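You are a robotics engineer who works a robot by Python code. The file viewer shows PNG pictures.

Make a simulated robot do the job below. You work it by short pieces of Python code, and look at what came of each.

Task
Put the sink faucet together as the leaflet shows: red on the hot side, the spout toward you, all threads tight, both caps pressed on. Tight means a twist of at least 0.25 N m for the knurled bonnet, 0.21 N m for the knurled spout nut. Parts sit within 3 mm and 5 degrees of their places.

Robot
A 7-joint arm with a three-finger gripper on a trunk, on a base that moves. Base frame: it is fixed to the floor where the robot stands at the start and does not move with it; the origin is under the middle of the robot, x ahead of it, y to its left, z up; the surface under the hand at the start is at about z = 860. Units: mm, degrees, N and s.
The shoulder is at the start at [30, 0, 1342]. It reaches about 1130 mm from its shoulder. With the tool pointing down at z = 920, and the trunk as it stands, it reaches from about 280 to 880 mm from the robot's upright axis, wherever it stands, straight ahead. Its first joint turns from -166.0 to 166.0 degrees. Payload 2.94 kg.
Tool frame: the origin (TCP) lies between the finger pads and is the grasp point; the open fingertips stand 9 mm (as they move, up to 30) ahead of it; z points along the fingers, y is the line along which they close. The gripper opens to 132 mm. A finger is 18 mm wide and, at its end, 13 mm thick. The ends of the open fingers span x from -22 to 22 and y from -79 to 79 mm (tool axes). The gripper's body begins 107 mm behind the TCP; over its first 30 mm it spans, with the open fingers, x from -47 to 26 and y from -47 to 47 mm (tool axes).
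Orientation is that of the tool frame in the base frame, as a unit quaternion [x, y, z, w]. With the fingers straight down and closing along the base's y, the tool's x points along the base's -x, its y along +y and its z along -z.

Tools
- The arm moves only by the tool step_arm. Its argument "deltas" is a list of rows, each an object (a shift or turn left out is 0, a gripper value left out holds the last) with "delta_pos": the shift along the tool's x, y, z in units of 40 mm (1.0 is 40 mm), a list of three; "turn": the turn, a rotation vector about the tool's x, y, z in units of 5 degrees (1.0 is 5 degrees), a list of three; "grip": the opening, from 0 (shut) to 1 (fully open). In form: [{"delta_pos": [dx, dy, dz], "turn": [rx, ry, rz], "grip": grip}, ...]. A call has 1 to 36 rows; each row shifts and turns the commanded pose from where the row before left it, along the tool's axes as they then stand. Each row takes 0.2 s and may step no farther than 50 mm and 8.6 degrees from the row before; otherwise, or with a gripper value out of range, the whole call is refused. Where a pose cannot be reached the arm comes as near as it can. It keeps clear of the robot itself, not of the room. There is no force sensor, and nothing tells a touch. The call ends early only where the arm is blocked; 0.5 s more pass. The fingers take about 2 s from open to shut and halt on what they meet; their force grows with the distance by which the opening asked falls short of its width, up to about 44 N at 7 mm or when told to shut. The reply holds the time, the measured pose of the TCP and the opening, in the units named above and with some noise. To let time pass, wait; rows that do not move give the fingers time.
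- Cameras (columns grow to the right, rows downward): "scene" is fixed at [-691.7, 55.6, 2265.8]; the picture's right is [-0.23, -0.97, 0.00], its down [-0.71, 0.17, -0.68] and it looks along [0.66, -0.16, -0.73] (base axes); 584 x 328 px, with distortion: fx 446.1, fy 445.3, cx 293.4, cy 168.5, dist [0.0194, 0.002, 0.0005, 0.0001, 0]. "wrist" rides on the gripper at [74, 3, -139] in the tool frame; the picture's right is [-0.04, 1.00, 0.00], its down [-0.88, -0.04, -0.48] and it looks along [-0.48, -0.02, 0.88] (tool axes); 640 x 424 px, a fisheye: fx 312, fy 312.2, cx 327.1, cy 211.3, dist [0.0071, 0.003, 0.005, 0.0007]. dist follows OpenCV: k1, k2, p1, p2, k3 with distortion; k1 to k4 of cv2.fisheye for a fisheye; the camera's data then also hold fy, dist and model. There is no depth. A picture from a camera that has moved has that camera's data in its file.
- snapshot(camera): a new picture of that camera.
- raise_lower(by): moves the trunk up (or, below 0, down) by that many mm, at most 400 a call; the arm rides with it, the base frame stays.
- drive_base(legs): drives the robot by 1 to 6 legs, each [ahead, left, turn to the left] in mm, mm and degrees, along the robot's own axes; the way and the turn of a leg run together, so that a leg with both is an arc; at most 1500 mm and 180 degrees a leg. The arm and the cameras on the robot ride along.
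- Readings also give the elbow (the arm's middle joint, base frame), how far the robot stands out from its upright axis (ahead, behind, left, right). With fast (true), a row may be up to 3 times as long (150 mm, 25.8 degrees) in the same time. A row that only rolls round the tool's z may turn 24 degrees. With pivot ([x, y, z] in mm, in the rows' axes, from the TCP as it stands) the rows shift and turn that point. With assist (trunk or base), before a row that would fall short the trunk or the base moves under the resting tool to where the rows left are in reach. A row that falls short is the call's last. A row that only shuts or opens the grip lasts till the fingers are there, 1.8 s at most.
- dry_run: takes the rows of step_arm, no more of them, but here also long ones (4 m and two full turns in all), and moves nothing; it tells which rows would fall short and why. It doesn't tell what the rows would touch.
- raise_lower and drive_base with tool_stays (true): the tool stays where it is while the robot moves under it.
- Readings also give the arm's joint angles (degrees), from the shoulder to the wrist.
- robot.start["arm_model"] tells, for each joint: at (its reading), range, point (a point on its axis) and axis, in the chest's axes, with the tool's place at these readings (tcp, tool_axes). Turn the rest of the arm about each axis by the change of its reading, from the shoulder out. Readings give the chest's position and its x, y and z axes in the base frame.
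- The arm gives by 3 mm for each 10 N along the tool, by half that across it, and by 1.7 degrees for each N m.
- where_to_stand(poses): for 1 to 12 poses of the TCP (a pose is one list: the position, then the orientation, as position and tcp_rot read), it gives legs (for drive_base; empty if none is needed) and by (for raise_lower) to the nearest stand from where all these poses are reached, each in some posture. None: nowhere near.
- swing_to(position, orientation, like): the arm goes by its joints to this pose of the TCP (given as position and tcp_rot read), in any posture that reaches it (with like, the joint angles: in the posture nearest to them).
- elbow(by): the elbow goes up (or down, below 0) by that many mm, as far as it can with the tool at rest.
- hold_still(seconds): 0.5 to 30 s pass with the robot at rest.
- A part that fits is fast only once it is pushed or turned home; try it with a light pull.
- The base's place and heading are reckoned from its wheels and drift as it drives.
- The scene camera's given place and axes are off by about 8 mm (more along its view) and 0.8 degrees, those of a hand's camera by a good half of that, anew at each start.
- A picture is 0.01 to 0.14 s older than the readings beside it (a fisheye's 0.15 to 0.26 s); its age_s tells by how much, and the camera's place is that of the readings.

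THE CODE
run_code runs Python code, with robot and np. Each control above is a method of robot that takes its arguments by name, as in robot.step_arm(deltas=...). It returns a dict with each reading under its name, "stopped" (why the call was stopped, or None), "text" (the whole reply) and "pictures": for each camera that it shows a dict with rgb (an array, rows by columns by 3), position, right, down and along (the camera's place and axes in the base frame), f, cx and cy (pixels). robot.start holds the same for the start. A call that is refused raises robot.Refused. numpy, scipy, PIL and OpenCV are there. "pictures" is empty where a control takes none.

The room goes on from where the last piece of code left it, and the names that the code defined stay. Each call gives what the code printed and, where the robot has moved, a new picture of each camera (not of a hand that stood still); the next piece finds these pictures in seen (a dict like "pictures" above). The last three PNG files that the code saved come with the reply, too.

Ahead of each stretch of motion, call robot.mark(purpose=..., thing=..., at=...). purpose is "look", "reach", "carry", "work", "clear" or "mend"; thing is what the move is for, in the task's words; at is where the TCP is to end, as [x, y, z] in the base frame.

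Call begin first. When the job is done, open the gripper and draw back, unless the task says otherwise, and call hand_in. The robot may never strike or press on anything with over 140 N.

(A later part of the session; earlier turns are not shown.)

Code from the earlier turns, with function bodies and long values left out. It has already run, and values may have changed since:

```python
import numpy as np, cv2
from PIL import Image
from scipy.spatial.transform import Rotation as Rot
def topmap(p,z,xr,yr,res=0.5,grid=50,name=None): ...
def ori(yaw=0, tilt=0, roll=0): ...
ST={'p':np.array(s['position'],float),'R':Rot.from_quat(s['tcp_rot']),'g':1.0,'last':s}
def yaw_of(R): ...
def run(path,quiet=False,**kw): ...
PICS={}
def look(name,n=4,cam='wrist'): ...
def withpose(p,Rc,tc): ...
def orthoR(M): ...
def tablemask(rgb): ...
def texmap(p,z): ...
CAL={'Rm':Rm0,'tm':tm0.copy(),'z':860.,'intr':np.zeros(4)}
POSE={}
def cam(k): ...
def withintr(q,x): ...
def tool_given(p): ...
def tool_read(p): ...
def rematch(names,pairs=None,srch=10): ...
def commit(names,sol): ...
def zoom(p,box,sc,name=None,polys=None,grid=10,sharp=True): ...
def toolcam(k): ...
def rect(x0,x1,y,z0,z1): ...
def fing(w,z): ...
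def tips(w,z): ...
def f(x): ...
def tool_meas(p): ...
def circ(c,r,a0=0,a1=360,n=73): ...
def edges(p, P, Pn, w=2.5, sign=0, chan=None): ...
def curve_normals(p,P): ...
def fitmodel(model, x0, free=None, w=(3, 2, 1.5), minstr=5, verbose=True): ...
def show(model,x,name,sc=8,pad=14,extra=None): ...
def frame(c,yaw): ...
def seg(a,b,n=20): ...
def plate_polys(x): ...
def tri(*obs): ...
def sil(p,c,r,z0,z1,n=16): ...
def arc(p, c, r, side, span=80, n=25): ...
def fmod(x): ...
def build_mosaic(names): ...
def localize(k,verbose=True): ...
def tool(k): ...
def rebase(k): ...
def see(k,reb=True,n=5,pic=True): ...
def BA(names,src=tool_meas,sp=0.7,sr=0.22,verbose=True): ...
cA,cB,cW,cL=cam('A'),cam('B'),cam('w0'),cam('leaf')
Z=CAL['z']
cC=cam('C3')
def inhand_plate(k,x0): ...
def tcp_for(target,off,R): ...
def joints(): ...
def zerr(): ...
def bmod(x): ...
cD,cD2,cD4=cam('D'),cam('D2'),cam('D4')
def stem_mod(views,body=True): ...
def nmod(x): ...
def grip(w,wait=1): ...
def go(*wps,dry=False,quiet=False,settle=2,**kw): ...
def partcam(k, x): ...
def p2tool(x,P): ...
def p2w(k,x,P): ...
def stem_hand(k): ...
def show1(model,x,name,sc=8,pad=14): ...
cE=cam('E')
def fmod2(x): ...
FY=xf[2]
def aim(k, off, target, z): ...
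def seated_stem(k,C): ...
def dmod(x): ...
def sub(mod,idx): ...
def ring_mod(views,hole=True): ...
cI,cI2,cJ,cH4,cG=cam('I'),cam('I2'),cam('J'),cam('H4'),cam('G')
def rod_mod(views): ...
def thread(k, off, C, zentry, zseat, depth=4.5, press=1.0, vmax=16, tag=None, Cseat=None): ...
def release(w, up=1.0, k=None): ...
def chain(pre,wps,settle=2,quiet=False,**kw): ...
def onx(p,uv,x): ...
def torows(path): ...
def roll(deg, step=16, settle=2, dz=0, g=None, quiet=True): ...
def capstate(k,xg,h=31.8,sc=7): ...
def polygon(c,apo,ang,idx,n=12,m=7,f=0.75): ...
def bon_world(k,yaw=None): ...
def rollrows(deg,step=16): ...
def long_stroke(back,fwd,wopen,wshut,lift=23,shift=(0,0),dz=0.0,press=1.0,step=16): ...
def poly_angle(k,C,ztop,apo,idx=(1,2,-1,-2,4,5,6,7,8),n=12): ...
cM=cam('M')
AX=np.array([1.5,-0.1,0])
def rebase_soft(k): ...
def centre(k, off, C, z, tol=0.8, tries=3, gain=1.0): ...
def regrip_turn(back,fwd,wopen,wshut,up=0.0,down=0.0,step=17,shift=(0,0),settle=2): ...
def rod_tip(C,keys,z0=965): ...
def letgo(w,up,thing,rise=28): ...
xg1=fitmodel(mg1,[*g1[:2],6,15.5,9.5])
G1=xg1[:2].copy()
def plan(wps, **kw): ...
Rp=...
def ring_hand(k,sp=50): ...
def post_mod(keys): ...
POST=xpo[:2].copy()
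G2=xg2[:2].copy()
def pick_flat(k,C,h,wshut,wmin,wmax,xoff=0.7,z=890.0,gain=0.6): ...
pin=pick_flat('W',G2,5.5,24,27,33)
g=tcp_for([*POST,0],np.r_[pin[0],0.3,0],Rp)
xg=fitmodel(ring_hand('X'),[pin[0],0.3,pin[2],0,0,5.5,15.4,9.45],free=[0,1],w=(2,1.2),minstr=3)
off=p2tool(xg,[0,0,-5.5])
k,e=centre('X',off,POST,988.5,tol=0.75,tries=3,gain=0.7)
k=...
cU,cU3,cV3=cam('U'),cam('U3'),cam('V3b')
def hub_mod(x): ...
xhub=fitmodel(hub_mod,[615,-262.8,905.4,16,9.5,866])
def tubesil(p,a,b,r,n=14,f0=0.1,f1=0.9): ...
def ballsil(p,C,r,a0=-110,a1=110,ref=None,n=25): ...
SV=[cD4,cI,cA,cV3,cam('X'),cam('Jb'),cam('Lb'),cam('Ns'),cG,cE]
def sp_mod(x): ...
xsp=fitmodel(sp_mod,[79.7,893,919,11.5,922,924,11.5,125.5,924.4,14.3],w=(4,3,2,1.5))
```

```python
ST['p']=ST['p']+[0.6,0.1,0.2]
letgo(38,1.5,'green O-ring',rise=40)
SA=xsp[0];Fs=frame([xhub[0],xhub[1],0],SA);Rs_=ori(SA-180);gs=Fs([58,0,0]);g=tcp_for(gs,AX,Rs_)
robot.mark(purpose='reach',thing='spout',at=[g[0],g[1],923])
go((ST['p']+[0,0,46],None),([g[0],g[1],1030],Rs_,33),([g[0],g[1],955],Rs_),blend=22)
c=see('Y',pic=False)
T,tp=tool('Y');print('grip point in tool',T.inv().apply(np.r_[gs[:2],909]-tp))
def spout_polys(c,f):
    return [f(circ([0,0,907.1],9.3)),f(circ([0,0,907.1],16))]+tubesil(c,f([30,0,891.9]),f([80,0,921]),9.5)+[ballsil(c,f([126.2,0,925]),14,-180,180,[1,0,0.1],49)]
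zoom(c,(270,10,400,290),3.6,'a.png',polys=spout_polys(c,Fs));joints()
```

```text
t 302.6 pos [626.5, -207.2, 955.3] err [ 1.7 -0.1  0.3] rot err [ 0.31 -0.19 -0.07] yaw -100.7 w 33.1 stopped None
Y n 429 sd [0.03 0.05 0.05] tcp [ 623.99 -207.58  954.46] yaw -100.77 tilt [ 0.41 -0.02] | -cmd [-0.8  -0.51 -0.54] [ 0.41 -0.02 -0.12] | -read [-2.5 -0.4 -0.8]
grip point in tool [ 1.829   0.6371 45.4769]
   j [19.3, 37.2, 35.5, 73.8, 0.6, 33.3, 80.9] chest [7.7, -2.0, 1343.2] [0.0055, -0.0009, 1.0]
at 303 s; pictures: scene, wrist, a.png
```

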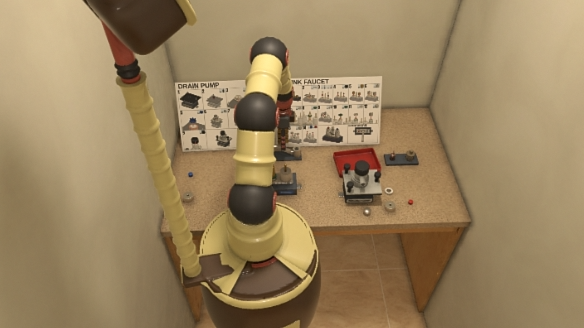

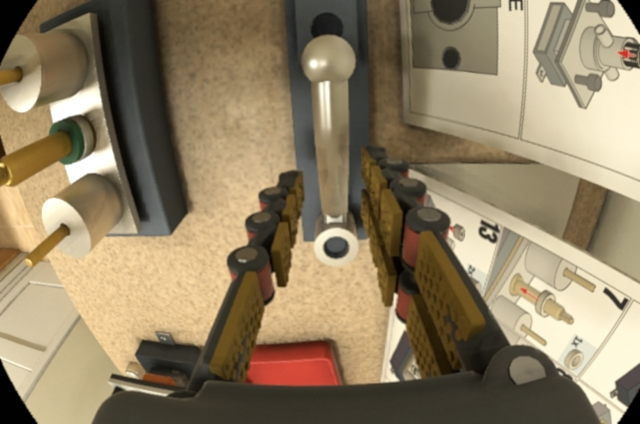

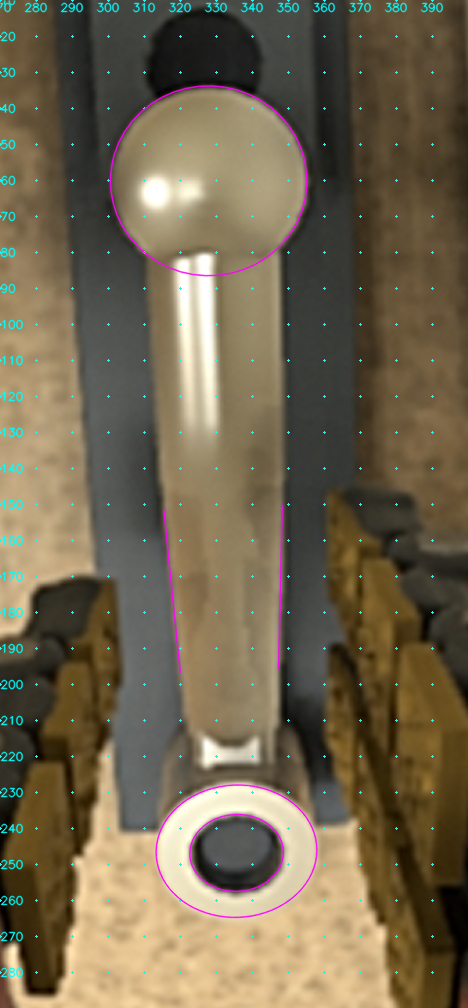

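```python
q=aim('Y',AX+[0,0,29],gs,921.5);q[:2]=ST['p'][:2]+0.6*(q[:2]-ST['p'][:2])
go((q,None),settle=0,quiet=True,vmax=18)
r=grip(6,wait=2)
c=see('Y2',pic=False,reb=False)
T,tp=tool('Y2')
def spout_fit(k,x0,free):
    # x: hub top centre in tool (3), tilt x, y, turn ; part frame: x along the arm, z up
    def mod(x):
        Rp=Rot.from_rotvec(x[3:6],degrees=True)*Rot.from_matrix(np.diag([1.,-1,-1]))
        c=withpose(PICS[k],(Rp.inv()*CAL['Rm']).as_matrix(),Rp.inv().apply(CAL['tm']-x[:3]))
        return [(c,circ([0,0,0],9.2,n=37)),(c,circ([0,0,0],16,150,210,13)),(c,circ([0,0,0],16,-30,30,13)),(c,ballsil(c,[126.2,0,17.9],14,-120,120,[1,0,0.1],33))]+[(c,P) for P in tubesil(c,[30,0,-15.2],[80,0,13.9],9.5,f0=0.6,f1=1)+tubesil(c,[90,0,17.9],[112,0,17.9],9.5)]
    return fitmodel(mod,x0,free=free,w=(3,2,1.5)),mod
h0=T.inv().apply(np.r_[xhub[:2],907.1]-tp);Rrel=T.inv()*Rot.from_euler('z',SA,degrees=True)*Rot.from_matrix(np.diag([1.,-1,-1]))
x0=np.r_[h0,Rrel.as_rotvec(degrees=True)];print('expected',x0.round(2))
xS0,mod=spout_fit('Y2',x0,[0,1,4,5]);show1(mod,xS0,'a.png',sc=4)
```

```text
off by [-0.79 -0.3 ] point z 925.5
t 305.8 pos [628.0, -205.3, 921.7] err [3.5 2.1 0.2] rot err [-0.1  -0.18  0.05] yaw -100.7 w 18.9 stopped None
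Y2 n 382 sd [0.03 0.05 0.05] tcp [ 625.52 -206.81  921.92] yaw -100.73 tilt [ 0.39 -0.14] | -cmd [1.06 0.59 0.42] [-0.02 -0.12  0.03] | -read [-2.5 -1.5  0.2]
expected [-57.    -0.7   14.41   0.06  -0.41  -0.09]
fit [-57.22  -0.44  14.41   0.06  -0.38   0.36] n 149 mad px 0.29
at 306 s; pictures: scene, wrist, a.png
```

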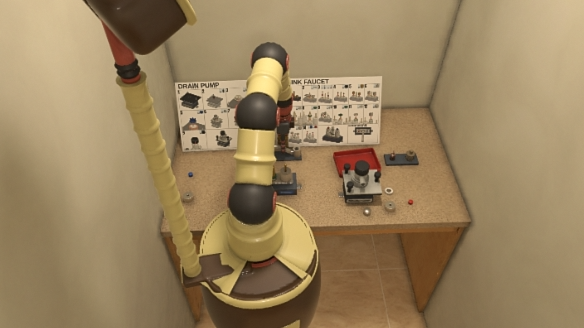

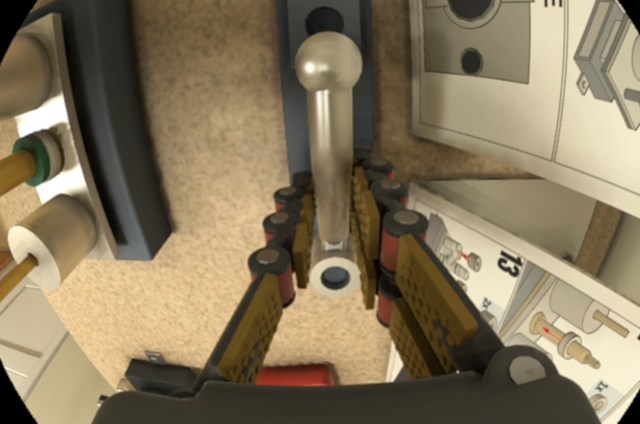

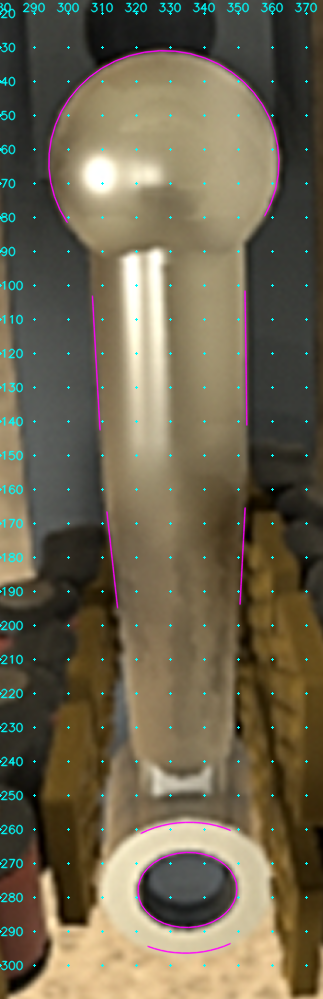

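```python
rebase('Y2')
Rd=ori(FY+0.36);offS=np.array([xS0[0]-0.26,xS0[1],xS0[2]+38.8]);g=tcp_for([*POST,0],np.r_[offS[:2],0],Rd)
p0=ST['p'].copy()
path=plan([(p0+[0,0,38],None)],vmax=10,ease=False)
path+=plan([(p0+[0,0,110],None),([530,-165,1076],ori(-55)),([g[0],g[1],1076],Rd),([g[0],g[1],1060],None)],p0=path[-1][0],vmax=32,wmax=6.5,blend=22)
print(len(path),robot.dry_run(deltas=torows(path))['text'])
robot.mark(purpose='carry',thing='spout',at=[g[0],g[1],989])
run(path+[path[-1]]*2)
c=see('Z',pic=False);joints()
xS,mod=spout_fit('Z',xS0,[0,1,4,5]);a=show1(mod,xS,None,sc=4)
xS2,mod=spout_fit('Z',xS0,[0,1,2,4,5]);spout_fit('Y2',xS0,[0,1,2,4,5])
b=zoom(cam('Y2'),(280,17,376,310),3.4,grid=0);d=zoom(c,(280,17,376,310),3.4,grid=0)
Image.fromarray(np.concatenate([b,d],1)).save('a.png')
```

```text
23 every row is in reach
t 311.7 pos [404.5, -118.1, 1059.4] err [-0.9 -0.1 -0.6] rot err [-0.33  0.15  0.05] yaw -10.3 w 18.9 stopped None
Z n 1476 sd [0.02 0.02 0.01] tcp [ 404.88 -117.42 1059.4 ] yaw -10.49 tilt [-0.25  0.24] | -cmd [-0.48  0.6  -0.6 ] [-0.25  0.24 -0.11] | -read [0.4 0.7 0. ]
   j [17.5, 0.7, 44.6, 112.0, -0.5, 22.6, -6.6] chest [3.6, 0.4, 1341.7] [0.0033, 0.0, 1.0]
fit [-57.58  -0.52  14.41   0.06  -1.06   0.44] n 140 mad px 0.29
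fit [-57.58  -0.53  14.27   0.06  -1.08   0.45] n 139 mad px 0.24
fit [-57.27  -0.46  14.1    0.06  -0.51   0.37] n 148 mad px 0.22
at 312 s; pictures: scene, wrist, a.png
```

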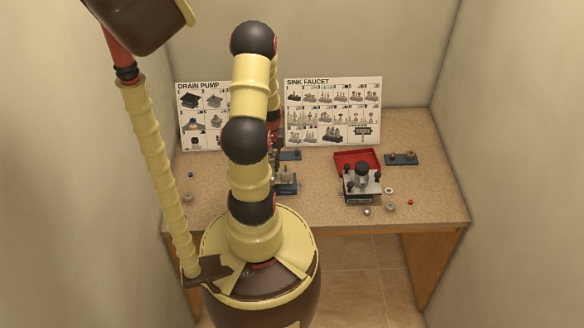

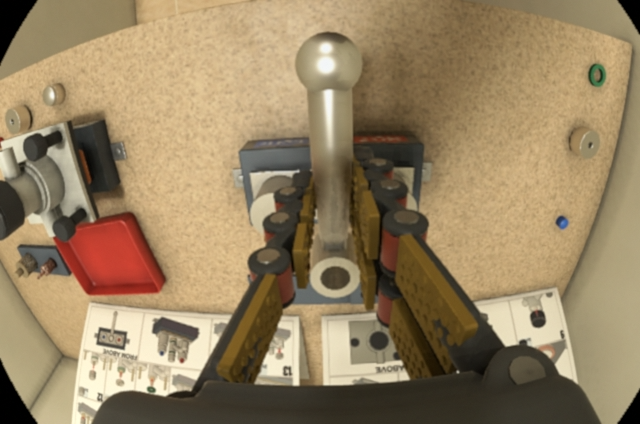

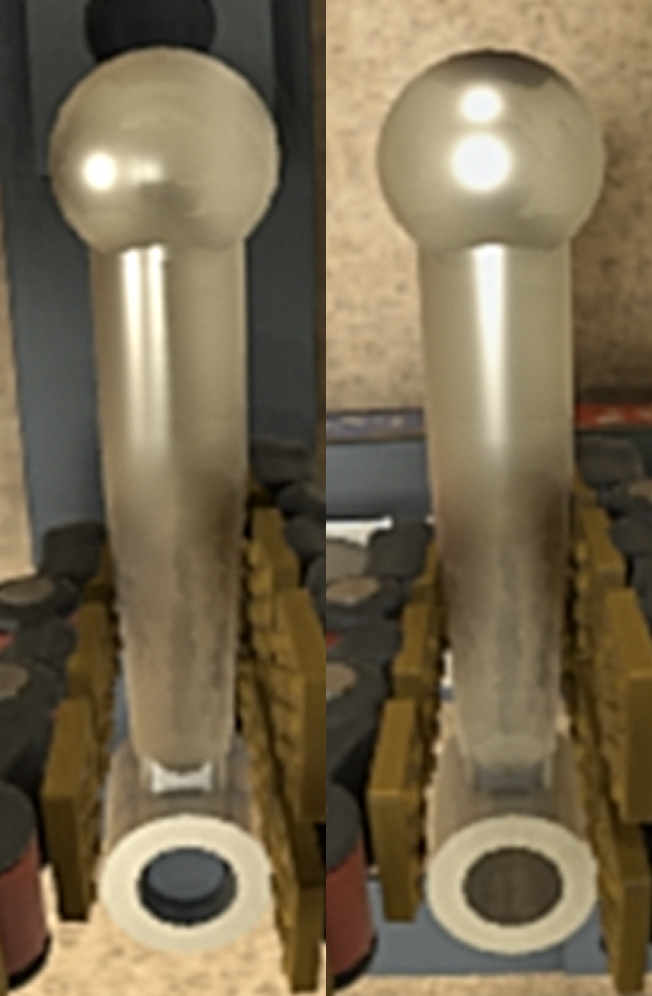

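```python
xS[4]=-0.9;RpS=Rot.from_rotvec(xS[3:6],degrees=True)*Rot.from_matrix(np.diag([1.,-1,-1]))
offS=xS[:3]+RpS.apply([0,0,-38.8])
def spout_state(k):
    T,tp=tool(k);Rw_=T*RpS;ax=Rw_.apply([0,0,1]);d=Rw_.apply([1,0,0])
    print('   hub axis lean deg',np.degrees(ax[:2]).round(2),'arm dir %.2f (want %.2f)'%(np.degrees(np.arctan2(d[1],d[0])),FY+180),'foot',(T.apply(offS)+tp).round(2));return Rw_
Rw_=spout_state('Z')
Rn=Rot.from_euler('z',FY+180,degrees=True)*RpS.inv()
go((tcp_for([*POST,989.5],offS,Rn),Rn),vmax=8,quiet=True)
see('Z2',pic=False,reb=False,n=3);spout_state('Z2');aim('Z2',offS,POST,0)
```

```text
hub axis lean deg [-0.64  0.48] arm dir 169.07 (want 169.26) foot [ 461.78 -128.8  1006.01]
Z2 n 1460 sd [0.02 0.02 0.01] tcp [ 404.98 -118.59 1043.75] yaw -10.02 tilt [0.4  0.76] | -cmd [-0.51 -0.52  0.14] [ 0.18 -0.12  0.27] | -read [-0.4  1.6 -0.3]
   hub axis lean deg [-0.12 -0.18] arm dir 169.53 (want 169.26) foot [ 461.48 -128.9   989.73]
off by [-0.35 -0.09] point z 989.7
at 313 s; pictures: scene, wrist
```

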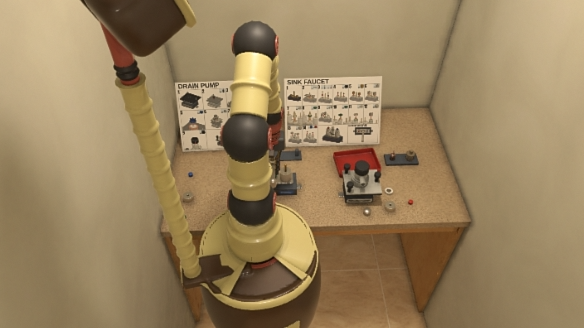

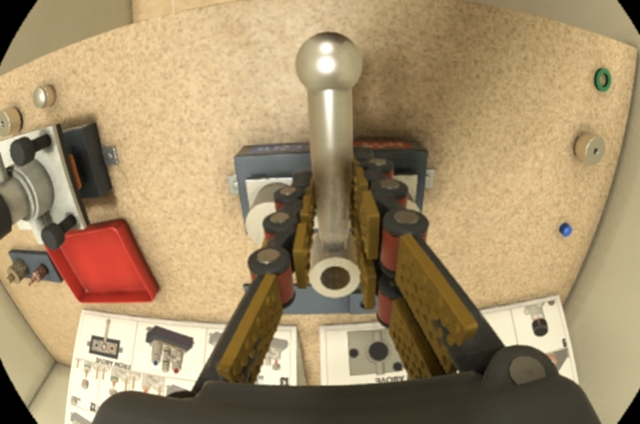

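```python
go((ST['p']+[0.2,0.05,-7.5],None),vmax=5,quiet=True)
see('Z3',pic=False,reb=False,n=3);spout_state('Z3');x,_=spout_fit('Z3',xS,[0,1,4,5])
T,tp=tool('Z3');zf=(T.apply(offS)+tp)[2]
if zf<983.3 and abs(x[4]+1.06)<0.8:
    q=aim('Z3',offS,POST,0);q[:2]=ST['p'][:2]+0.6*(q[:2]-ST['p'][:2]);q[2]=ST['p'][2]-20
    go((q,None),vmax=8,quiet=True)
    see('Z4',pic=False,reb=False,n=3);spout_state('Z4');x,_=spout_fit('Z4',xS,[0,1,4,5])
```

```text
Z3 n 1448 sd [0.02 0.02 0.01] tcp [ 405.06 -118.13 1036.49] yaw -9.95 tilt [0.47 1.09] | -cmd [-0.63 -0.11  0.38] [0.25 0.21 0.34] | -read [-0.6  1.9  0.3]
   hub axis lean deg [ 0.21 -0.25] arm dir 169.61 (want 169.26) foot [ 461.26 -128.3   982.13]
fit [-57.58  -0.5   14.41   0.06  -1.18   0.44] n 143 mad px 0.24
off by [-0.57  0.51] point z 982.1
Z4 n 1425 sd [0.02 0.02 0.01] tcp [ 404.85 -118.66 1016.96] yaw -9.72 tilt [0.62 1.02] | -cmd [-1.19 -0.34  0.84] [0.41 0.14 0.57] | -read [0.7 1.1 1.1]
   hub axis lean deg [ 0.15 -0.41] arm dir 169.83 (want 169.26) foot [ 461.15 -128.47  962.63]
fit [-57.55  -0.54  14.41   0.06  -1.09   0.46] n 141 mad px 0.23
at 315 s; pictures: scene, wrist
```

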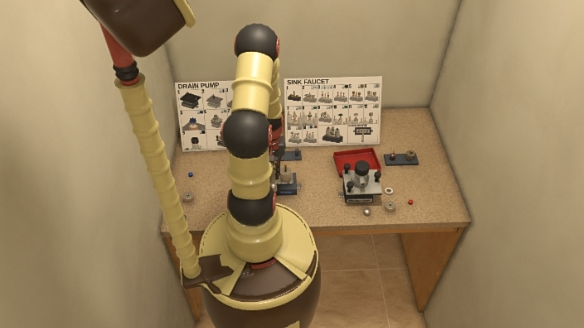

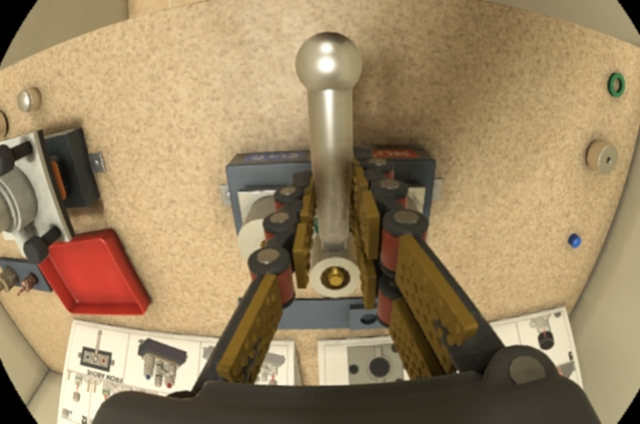

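```python
go((ST['p']+[0.4,-0.1,-28.4],None),vmax=8,quiet=True)
see('Z5',pic=False,reb=False,n=3);spout_state('Z5');x,mod=spout_fit('Z5',xS,[0,1,4,5])
zoom(cam('Z5'),(280,220,390,330),7,'a.png')
```

```text
Z5 n 1369 sd [0.02 0.02 0.01] tcp [ 405.32 -118.38  992.06] yaw -9.81 tilt [0.52 1.36] | -cmd [-1.12  0.04  4.35] [0.3  0.48 0.48] | -read [0.3 0.3 0.1]
   hub axis lean deg [ 0.48 -0.3 ] arm dir 169.75 (want 169.26) foot [ 461.28 -128.36  937.42]
fit [-57.53  -0.46  14.41   0.06  -0.93   0.42] n 127 mad px 0.24
at 317 s; pictures: scene, wrist, a.png
```

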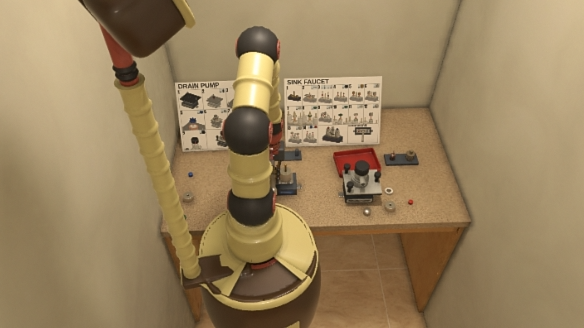

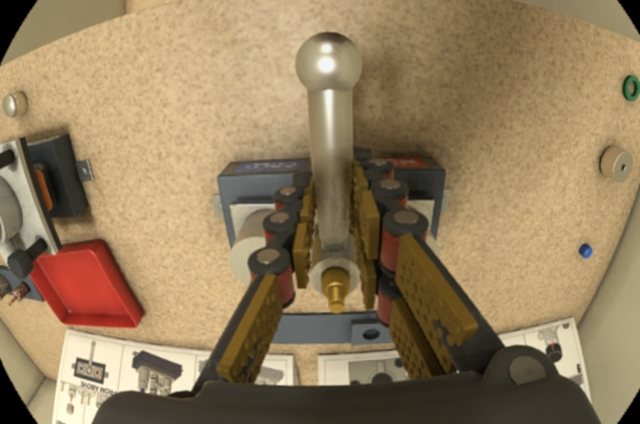

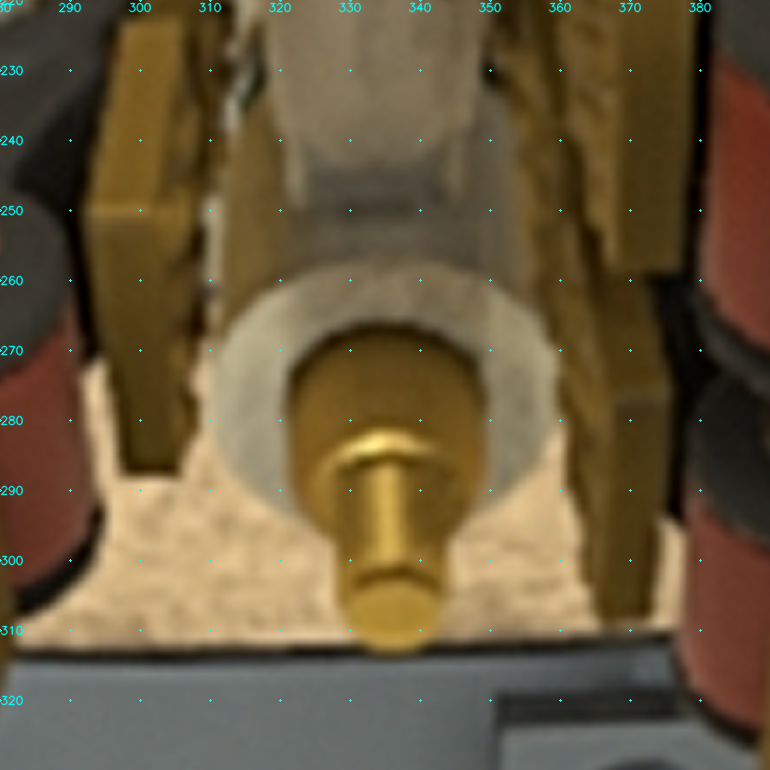

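```python
letgo(32,3.5,'spout',rise=40)
T,tp=tool('Z5');ST['R']=Rot.from_rotvec([0.3,0.15,0.45],degrees=True)*ST['R'];ST['p']=ST['p']+[-0.9,0,0.6]
Rq=ori(-11);g=tcp_for([*G1,0],AX+[0,4,0],Rq)
robot.mark(purpose='reach',thing='second green O-ring',at=[G1[0],G1[1],890.5])
go((ST['p']+[0,0,24],None),([395,170,1050],Rq,44),([g[0],g[1]-6,985],None),([g[0],g[1],905],None),blend=22,vmax=38)
c=see('AA',pic=False);print(ST['last']['stands out']);joints()
xg1=fitmodel(ring_mod([c,cC,cB]),xg1);G1=xg1[:2].copy()
T,tp=tool('AA');print('ring in tool',T.inv().apply(np.r_[G1,Z+5.6]-tp))
zoom(c,(270,120,400,240),6,'a.png',polys=[it[1] for it in ring_mod([c])(xg1)])
```

```text
t 323.6 pos [392.9, 239.9, 903.1] err [ 3.2 -1.8 -1.9] rot err [-0.25 -0.21 -0.02] yaw -11.0 w 43.8 stopped None
AA n 547 sd [0.03 0.02 0.02] tcp [391.08 239.54 903.19] yaw -11.11 tilt [-0.16 -0.18] | -cmd [ 1.34 -2.2  -1.81] [-0.16 -0.18 -0.11] | -read [-1.8 -0.4  0.1]
[453.0, 270.0, 301.0, 270.0]
   j [-33.5, 22.5, 51.4, 95.7, -1.3, 10.1, 45.9] chest [5.4, 4.1, 1341.5] [0.0038, 0.0031, 1.0]
fit [389.03 245.74   5.66  15.38   9.46] n 251 mad px 0.13
ring in tool [ 3.3421  5.7723 37.3123]
at 324 s; pictures: scene, wrist, a.png
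```

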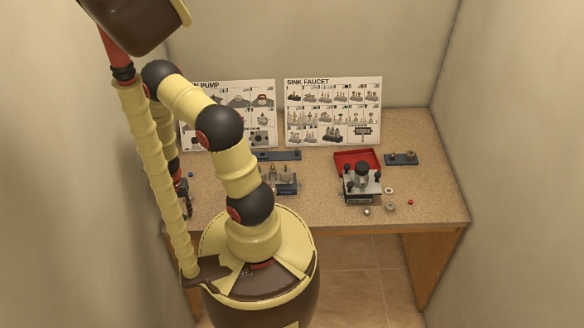

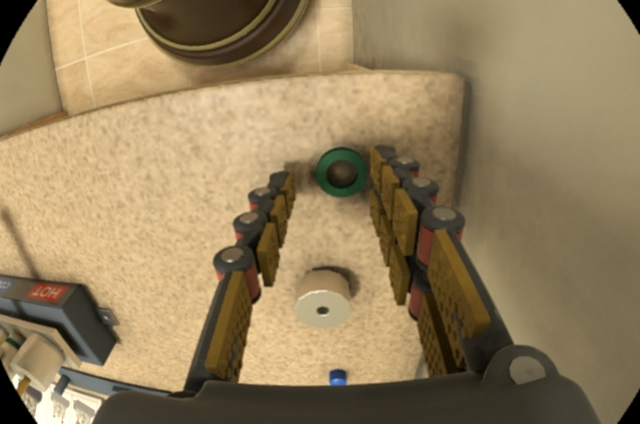

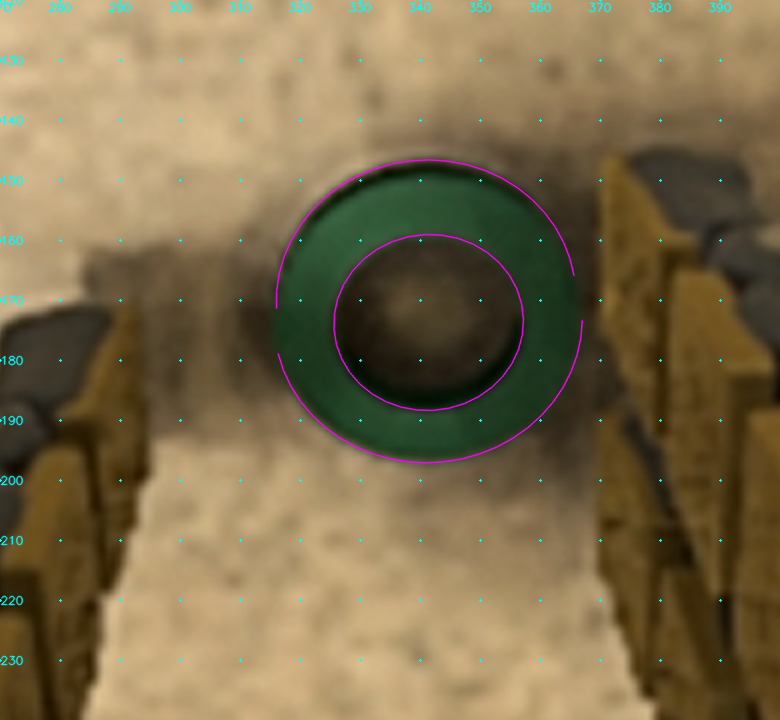

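```python
import inspect
from PIL import Image
Image.fromarray(cam('AA')['rgb']).save('aa.png')
```

```text
at 324 s; pictures: aa.png
```

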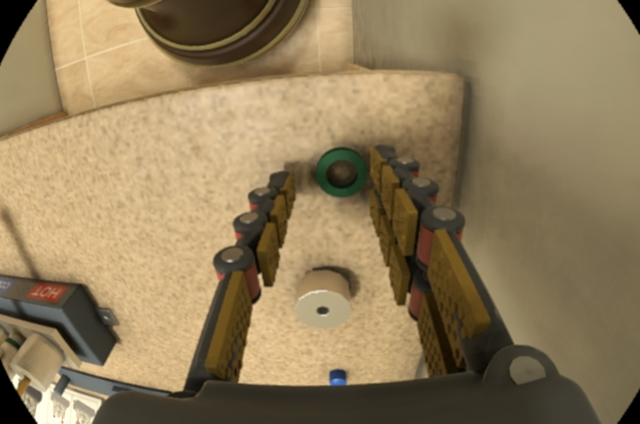

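```python
robot.mark(purpose='reach',thing='green O-ring',at=[389.0,245.7,890.0])
pin=pick_flat('AA',G1,5.5,24,27,33,gain=0.9)
Image.fromarray(np.concatenate([zoom(cam('AA2'),(270,120,390,220),8,grid=0)],1)).save('z.png')
print(PICS['leaf']['rgb'].shape)
```

```text
pick off by [ 1.49 -5.95]
t 326.0 pos [390.3, 244.2, 890.4] err [ 0.5 -0.4  0.4] rot err [ 0.11 -0.39  0.09] yaw -11.0 w 29.9 stopped None
AA2 n 484 sd [0.03 0.03 0.03] tcp [391.79 244.49 890.07] yaw -11.15 tilt [-0.14 -0.42] | -cmd [ 1.98 -0.12  0.07] [ 0.02 -0.24 -0.04] | -read [ 1.5  0.3 -0.3]
in hand [ 3.14  0.72 24.29]
(424, 640, 3)
at 326 s; pictures: scene, wrist, z.png
```

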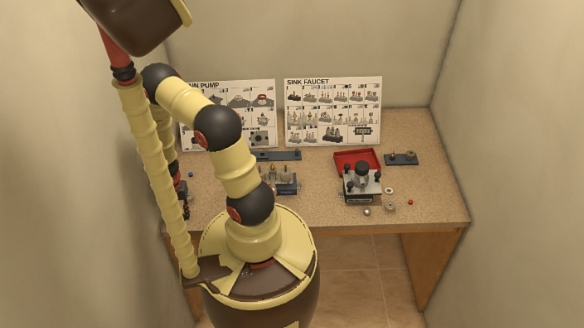

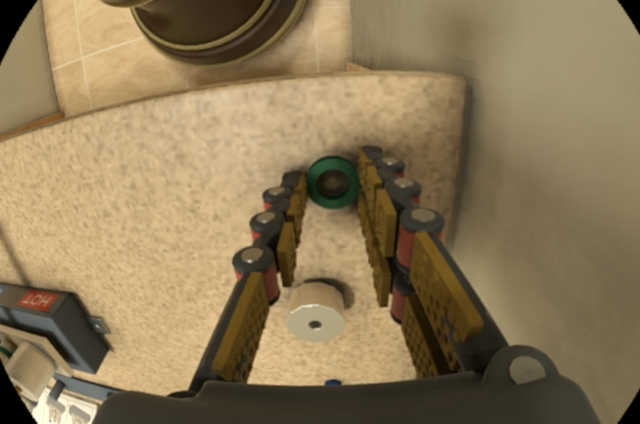

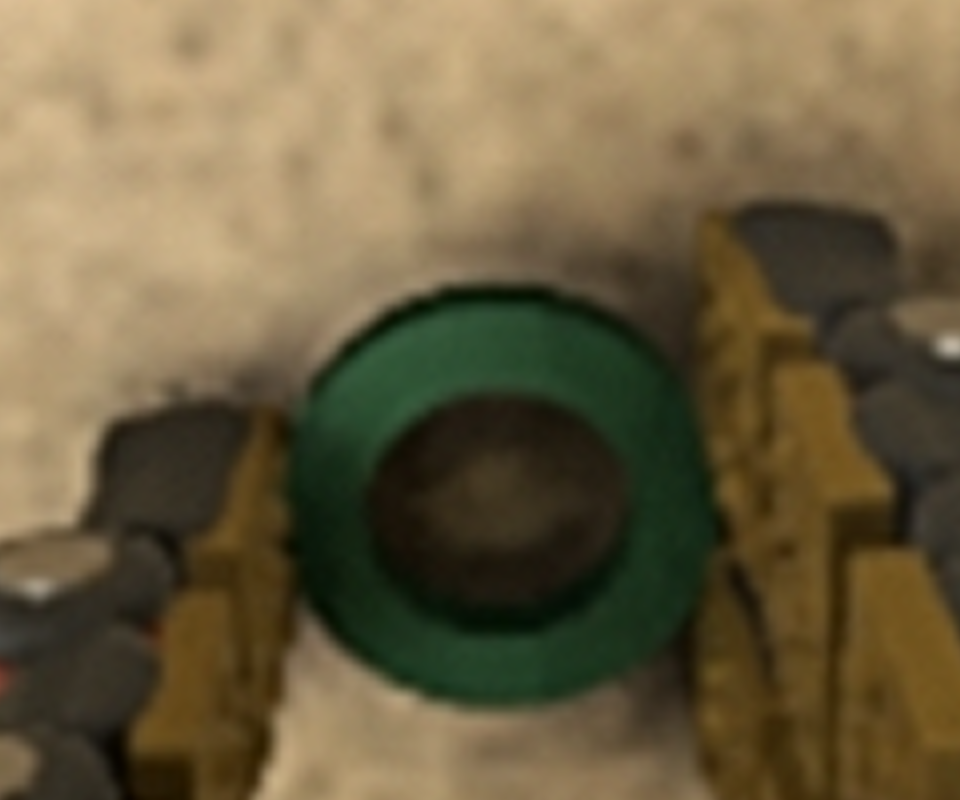

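```python
Rr=ori(-11)
off=pin+[0,0,5.5]
tp=tcp_for([*POST,1008],off,Rr);print(tp)
robot.mark(purpose='carry',thing='green O-ring',at=[*tp[:2],1005.0])
go((ST['p']+[0,-6,45],None),([420,130,1045],Rr),([tp[0]-5,tp[1]+40,1056],Rr),(tp,Rr))
c=see('AB')
xg=fitmodel(ring_hand('AB'),[*pin,0,0,5.6,15.3,9.4],free=[0,1,2,3,4,6,7])
show1(ring_hand('AB'),xg,'z.png')
```

```text
[ 464.7736 -130.1193 1037.7893]
t 329.6 pos [466.4, -129.9, 1037.5] err [ 1.6  0.2 -0.3] rot err [-0.23  0.02  0.09] yaw -10.9 w 29.9 stopped None
AB n 1275 sd [0.02 0.02 0.01] tcp [ 466.35 -130.17 1038.05] yaw -11.07 tilt [-0.13  0.14] | -cmd [ 1.58 -0.05  0.26] [-0.13  0.14 -0.07] | -read [-0.1 -0.3  0.5]
fit [-7.7731e+07  3.0102e+05  1.8135e+08  3.0000e-02 -2.1700e+00  5.6000e+00  1.7999e+07  9.6336e+06] n 98 mad px 0.24
at 330 s; pictures: scene, wrist, w.png, z.png
```

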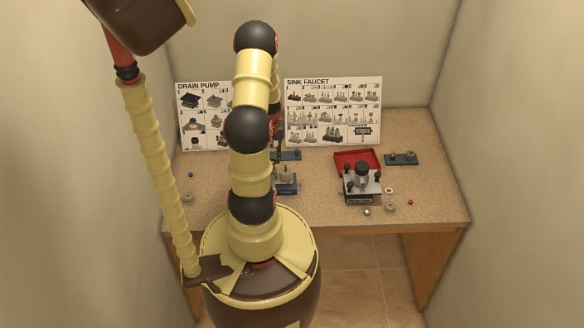

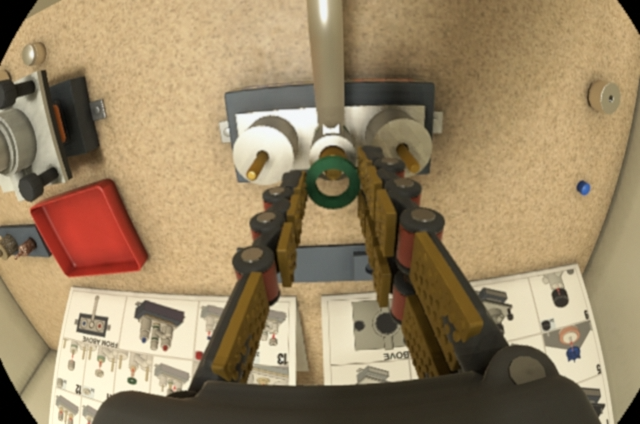

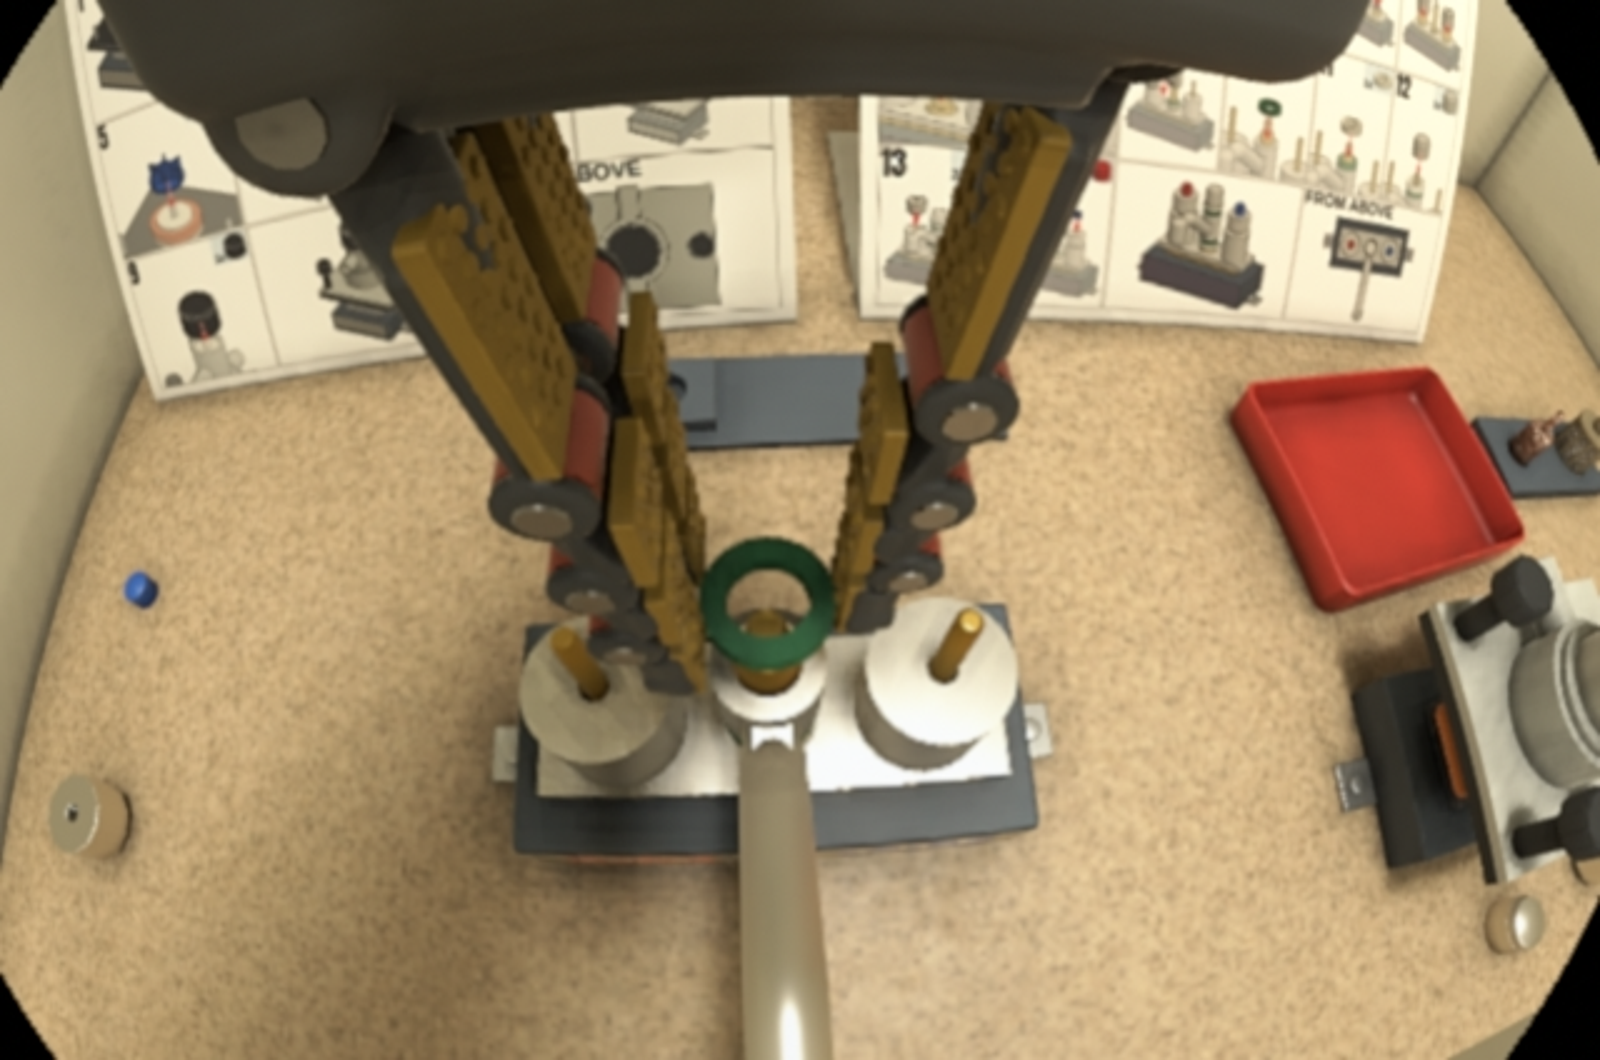

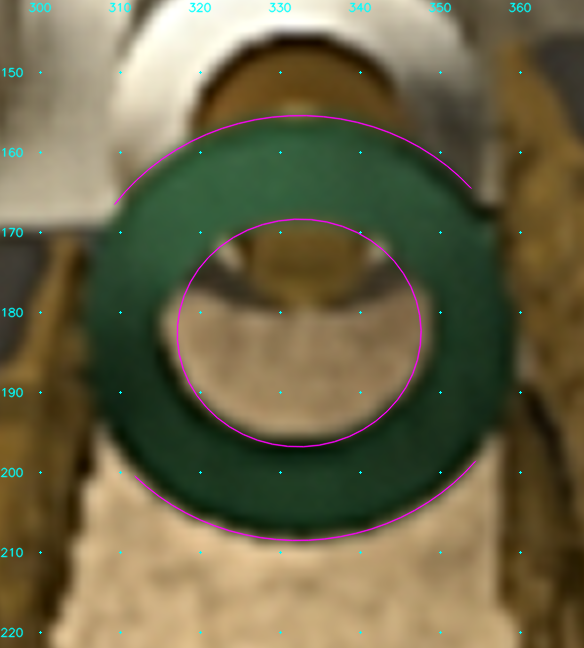

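```python
for k in ['AA2','AB']:
    xg=fitmodel(ring_hand(k),[*pin,0,0,5.6,15.4,9.46],free=[0,1])
    xg2=fitmodel(ring_hand(k),xg,free=[0,1,6,7])
show1(ring_hand('AB'),xg,'z.png')
off=p2tool(xg,[0,0,-5.6]);print(off,p2w('AB',xg,[0,0,-5.6]),POST)
c=cam('AB')
zoom(c,(290,100,380,220),8,'z2.png',polys=[circ([*POST,976.2],16),circ([*POST,976.2],9.3),circ([*POST,1001],5.3),circ([*POST,986],8.77)],grid=0);
```

```text
fit [ 2.33  0.17 24.29  0.    0.    5.6  15.4   9.46] n 97 mad px 0.12
fit [ 2.33  0.16 24.29  0.    0.    5.6  15.41  9.42] n 97 mad px 0.11
fit [ 2.42  0.17 24.29  0.    0.    5.6  15.4   9.46] n 82 mad px 0.13
fit [ 2.42  0.17 24.29  0.    0.    5.6  15.41  9.47] n 82 mad px 0.13
[ 2.4184  0.1694 29.8893] [ 463.9335 -129.6042 1008.1616] [ 461.8297 -128.8101]
at 330 s; pictures: z.png, z2.png
```

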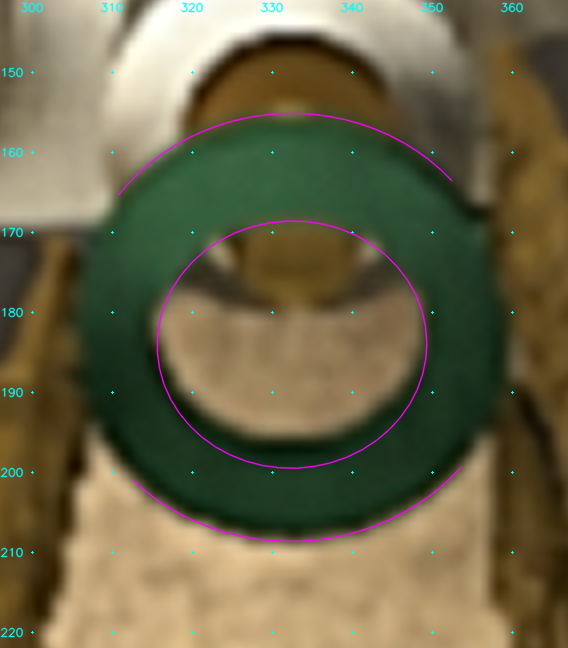

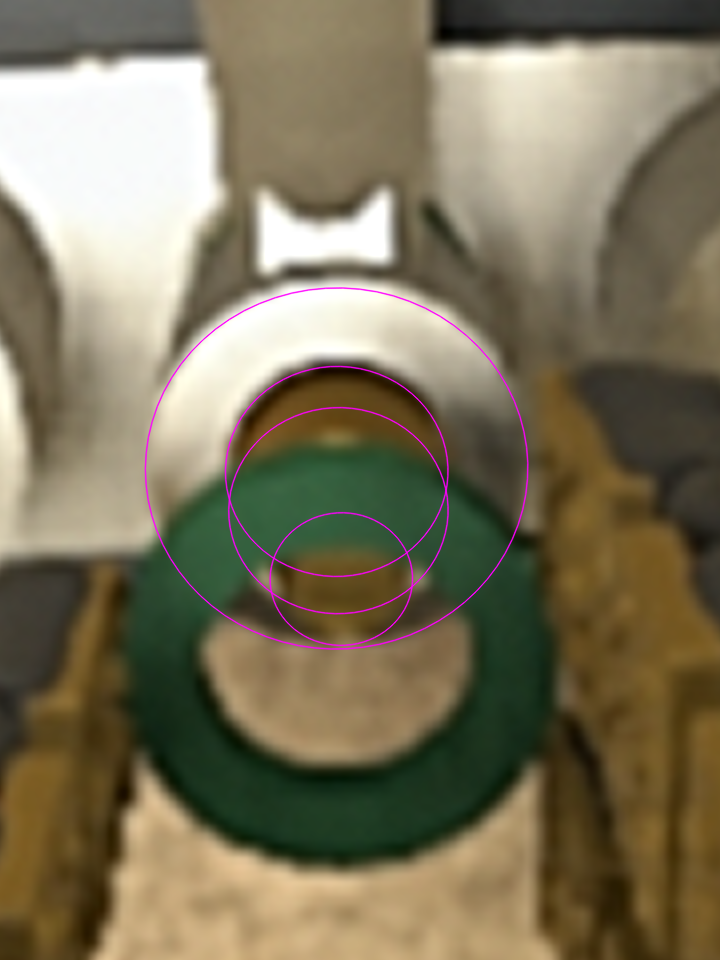

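```python
k,e=centre('AB',off,POST,989.5,tol=0.7,tries=2,gain=0.75)
if e<0.8:
    ok=thread(k,off,POST,985.5,974.8,depth=4.5,press=0.8,tag='AB3')
    zoom(cam('AB3b' if ok else 'AB3a'),(280,110,390,230),8,'z.png',grid=0)
```

```text
off by [ 2.1  -0.79] point z 1008.2
AB+ n 1241 sd [0.02 0.02 0.01] tcp [ 464.51 -129.2  1019.39] yaw -11.06 tilt [-0.09  0.17] | -cmd [-0.26  0.37 -0.  ] [0.04 0.03 0.01] | -read [ 0.8  0.3 -0.2]
left 0.32
off by [0.25 0.19] point z 989.5
AB3a n 1204 sd [0.02 0.02 0.01] tcp [ 464.4  -128.89 1010.25] yaw -11.08 tilt [-0.1   0.15] | -cmd [-0.12  0.87 -0.64] [ 0.03  0.01 -0.01] | -read [-1.   0.7  0.1]
off by [0.15 0.5 ] point z 980.4
AB3b n 1198 sd [0.02 0.02 0.01] tcp [ 464.55 -129.73 1005.72] yaw -11.08 tilt [-0.11  0.12] | -cmd [0.18 0.53 1.19] [ 0.02 -0.02 -0.01] | -read [-0.6  1.   0.1]
off by [ 0.31 -0.34] point z 975.8
at 332 s; pictures: scene, wrist, z.png
```

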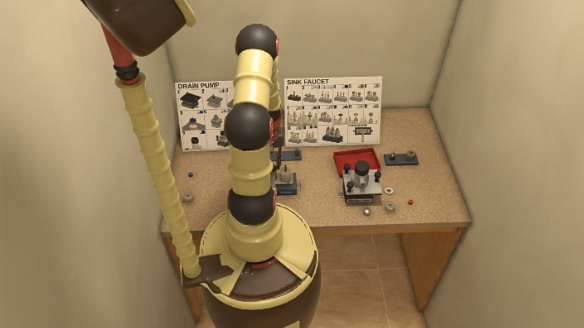

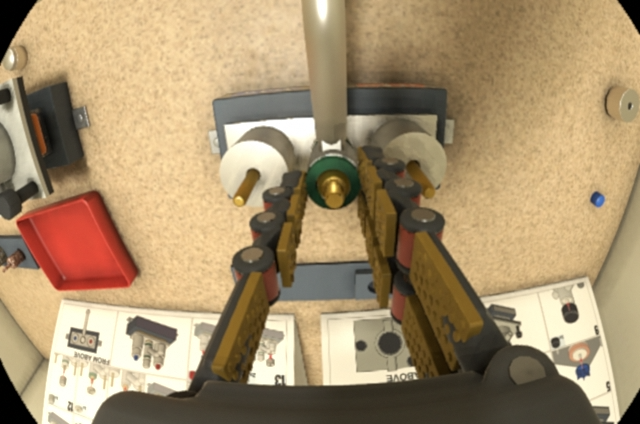

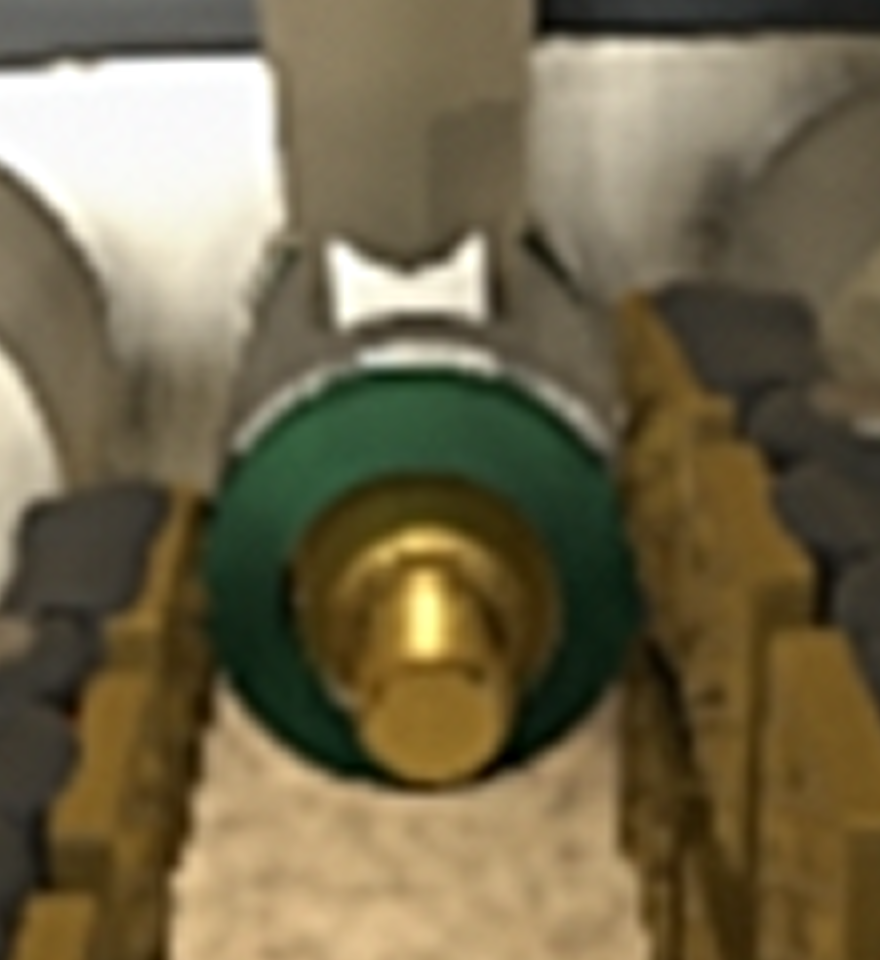

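```python
ims=[topmap(cam(k),Z+8,(200,460),(-700,-380),0.4,grid=20) for k in ['S','Q','O','w0']]
Image.fromarray(np.concatenate([np.concatenate(ims[:2],1),np.concatenate(ims[2:],1)],0)).save('z.png')
for k in ['S','Q','O','w0','Z']: T,tp=tool(k) if k in POSE else (None,None);print(k,tp,yaw_of(T) if T is not None else None)
Image.fromarray(np.concatenate([np.concatenate([cam(k)['rgb'] for k in ['S','Q']],1),np.concatenate([cam(k)['rgb'] for k in ['O','w0']],1)],0)).save('z2.png')
```

```text
S [ 344.2107 -662.9341  941.6355] -101.0409245437474
Q [ 325.0609 -345.7469  941.3869] -101.06424672939731
O [ 421.648  -692.0063  933.1406] -58.032120703649035
w0 [ 373.0806 -376.0351 1238.007 ] -0.07319761726354634
Z [ 404.8814 -117.4194 1059.4039] -10.48897857080102
at 332 s; pictures: z.png, z2.png
```

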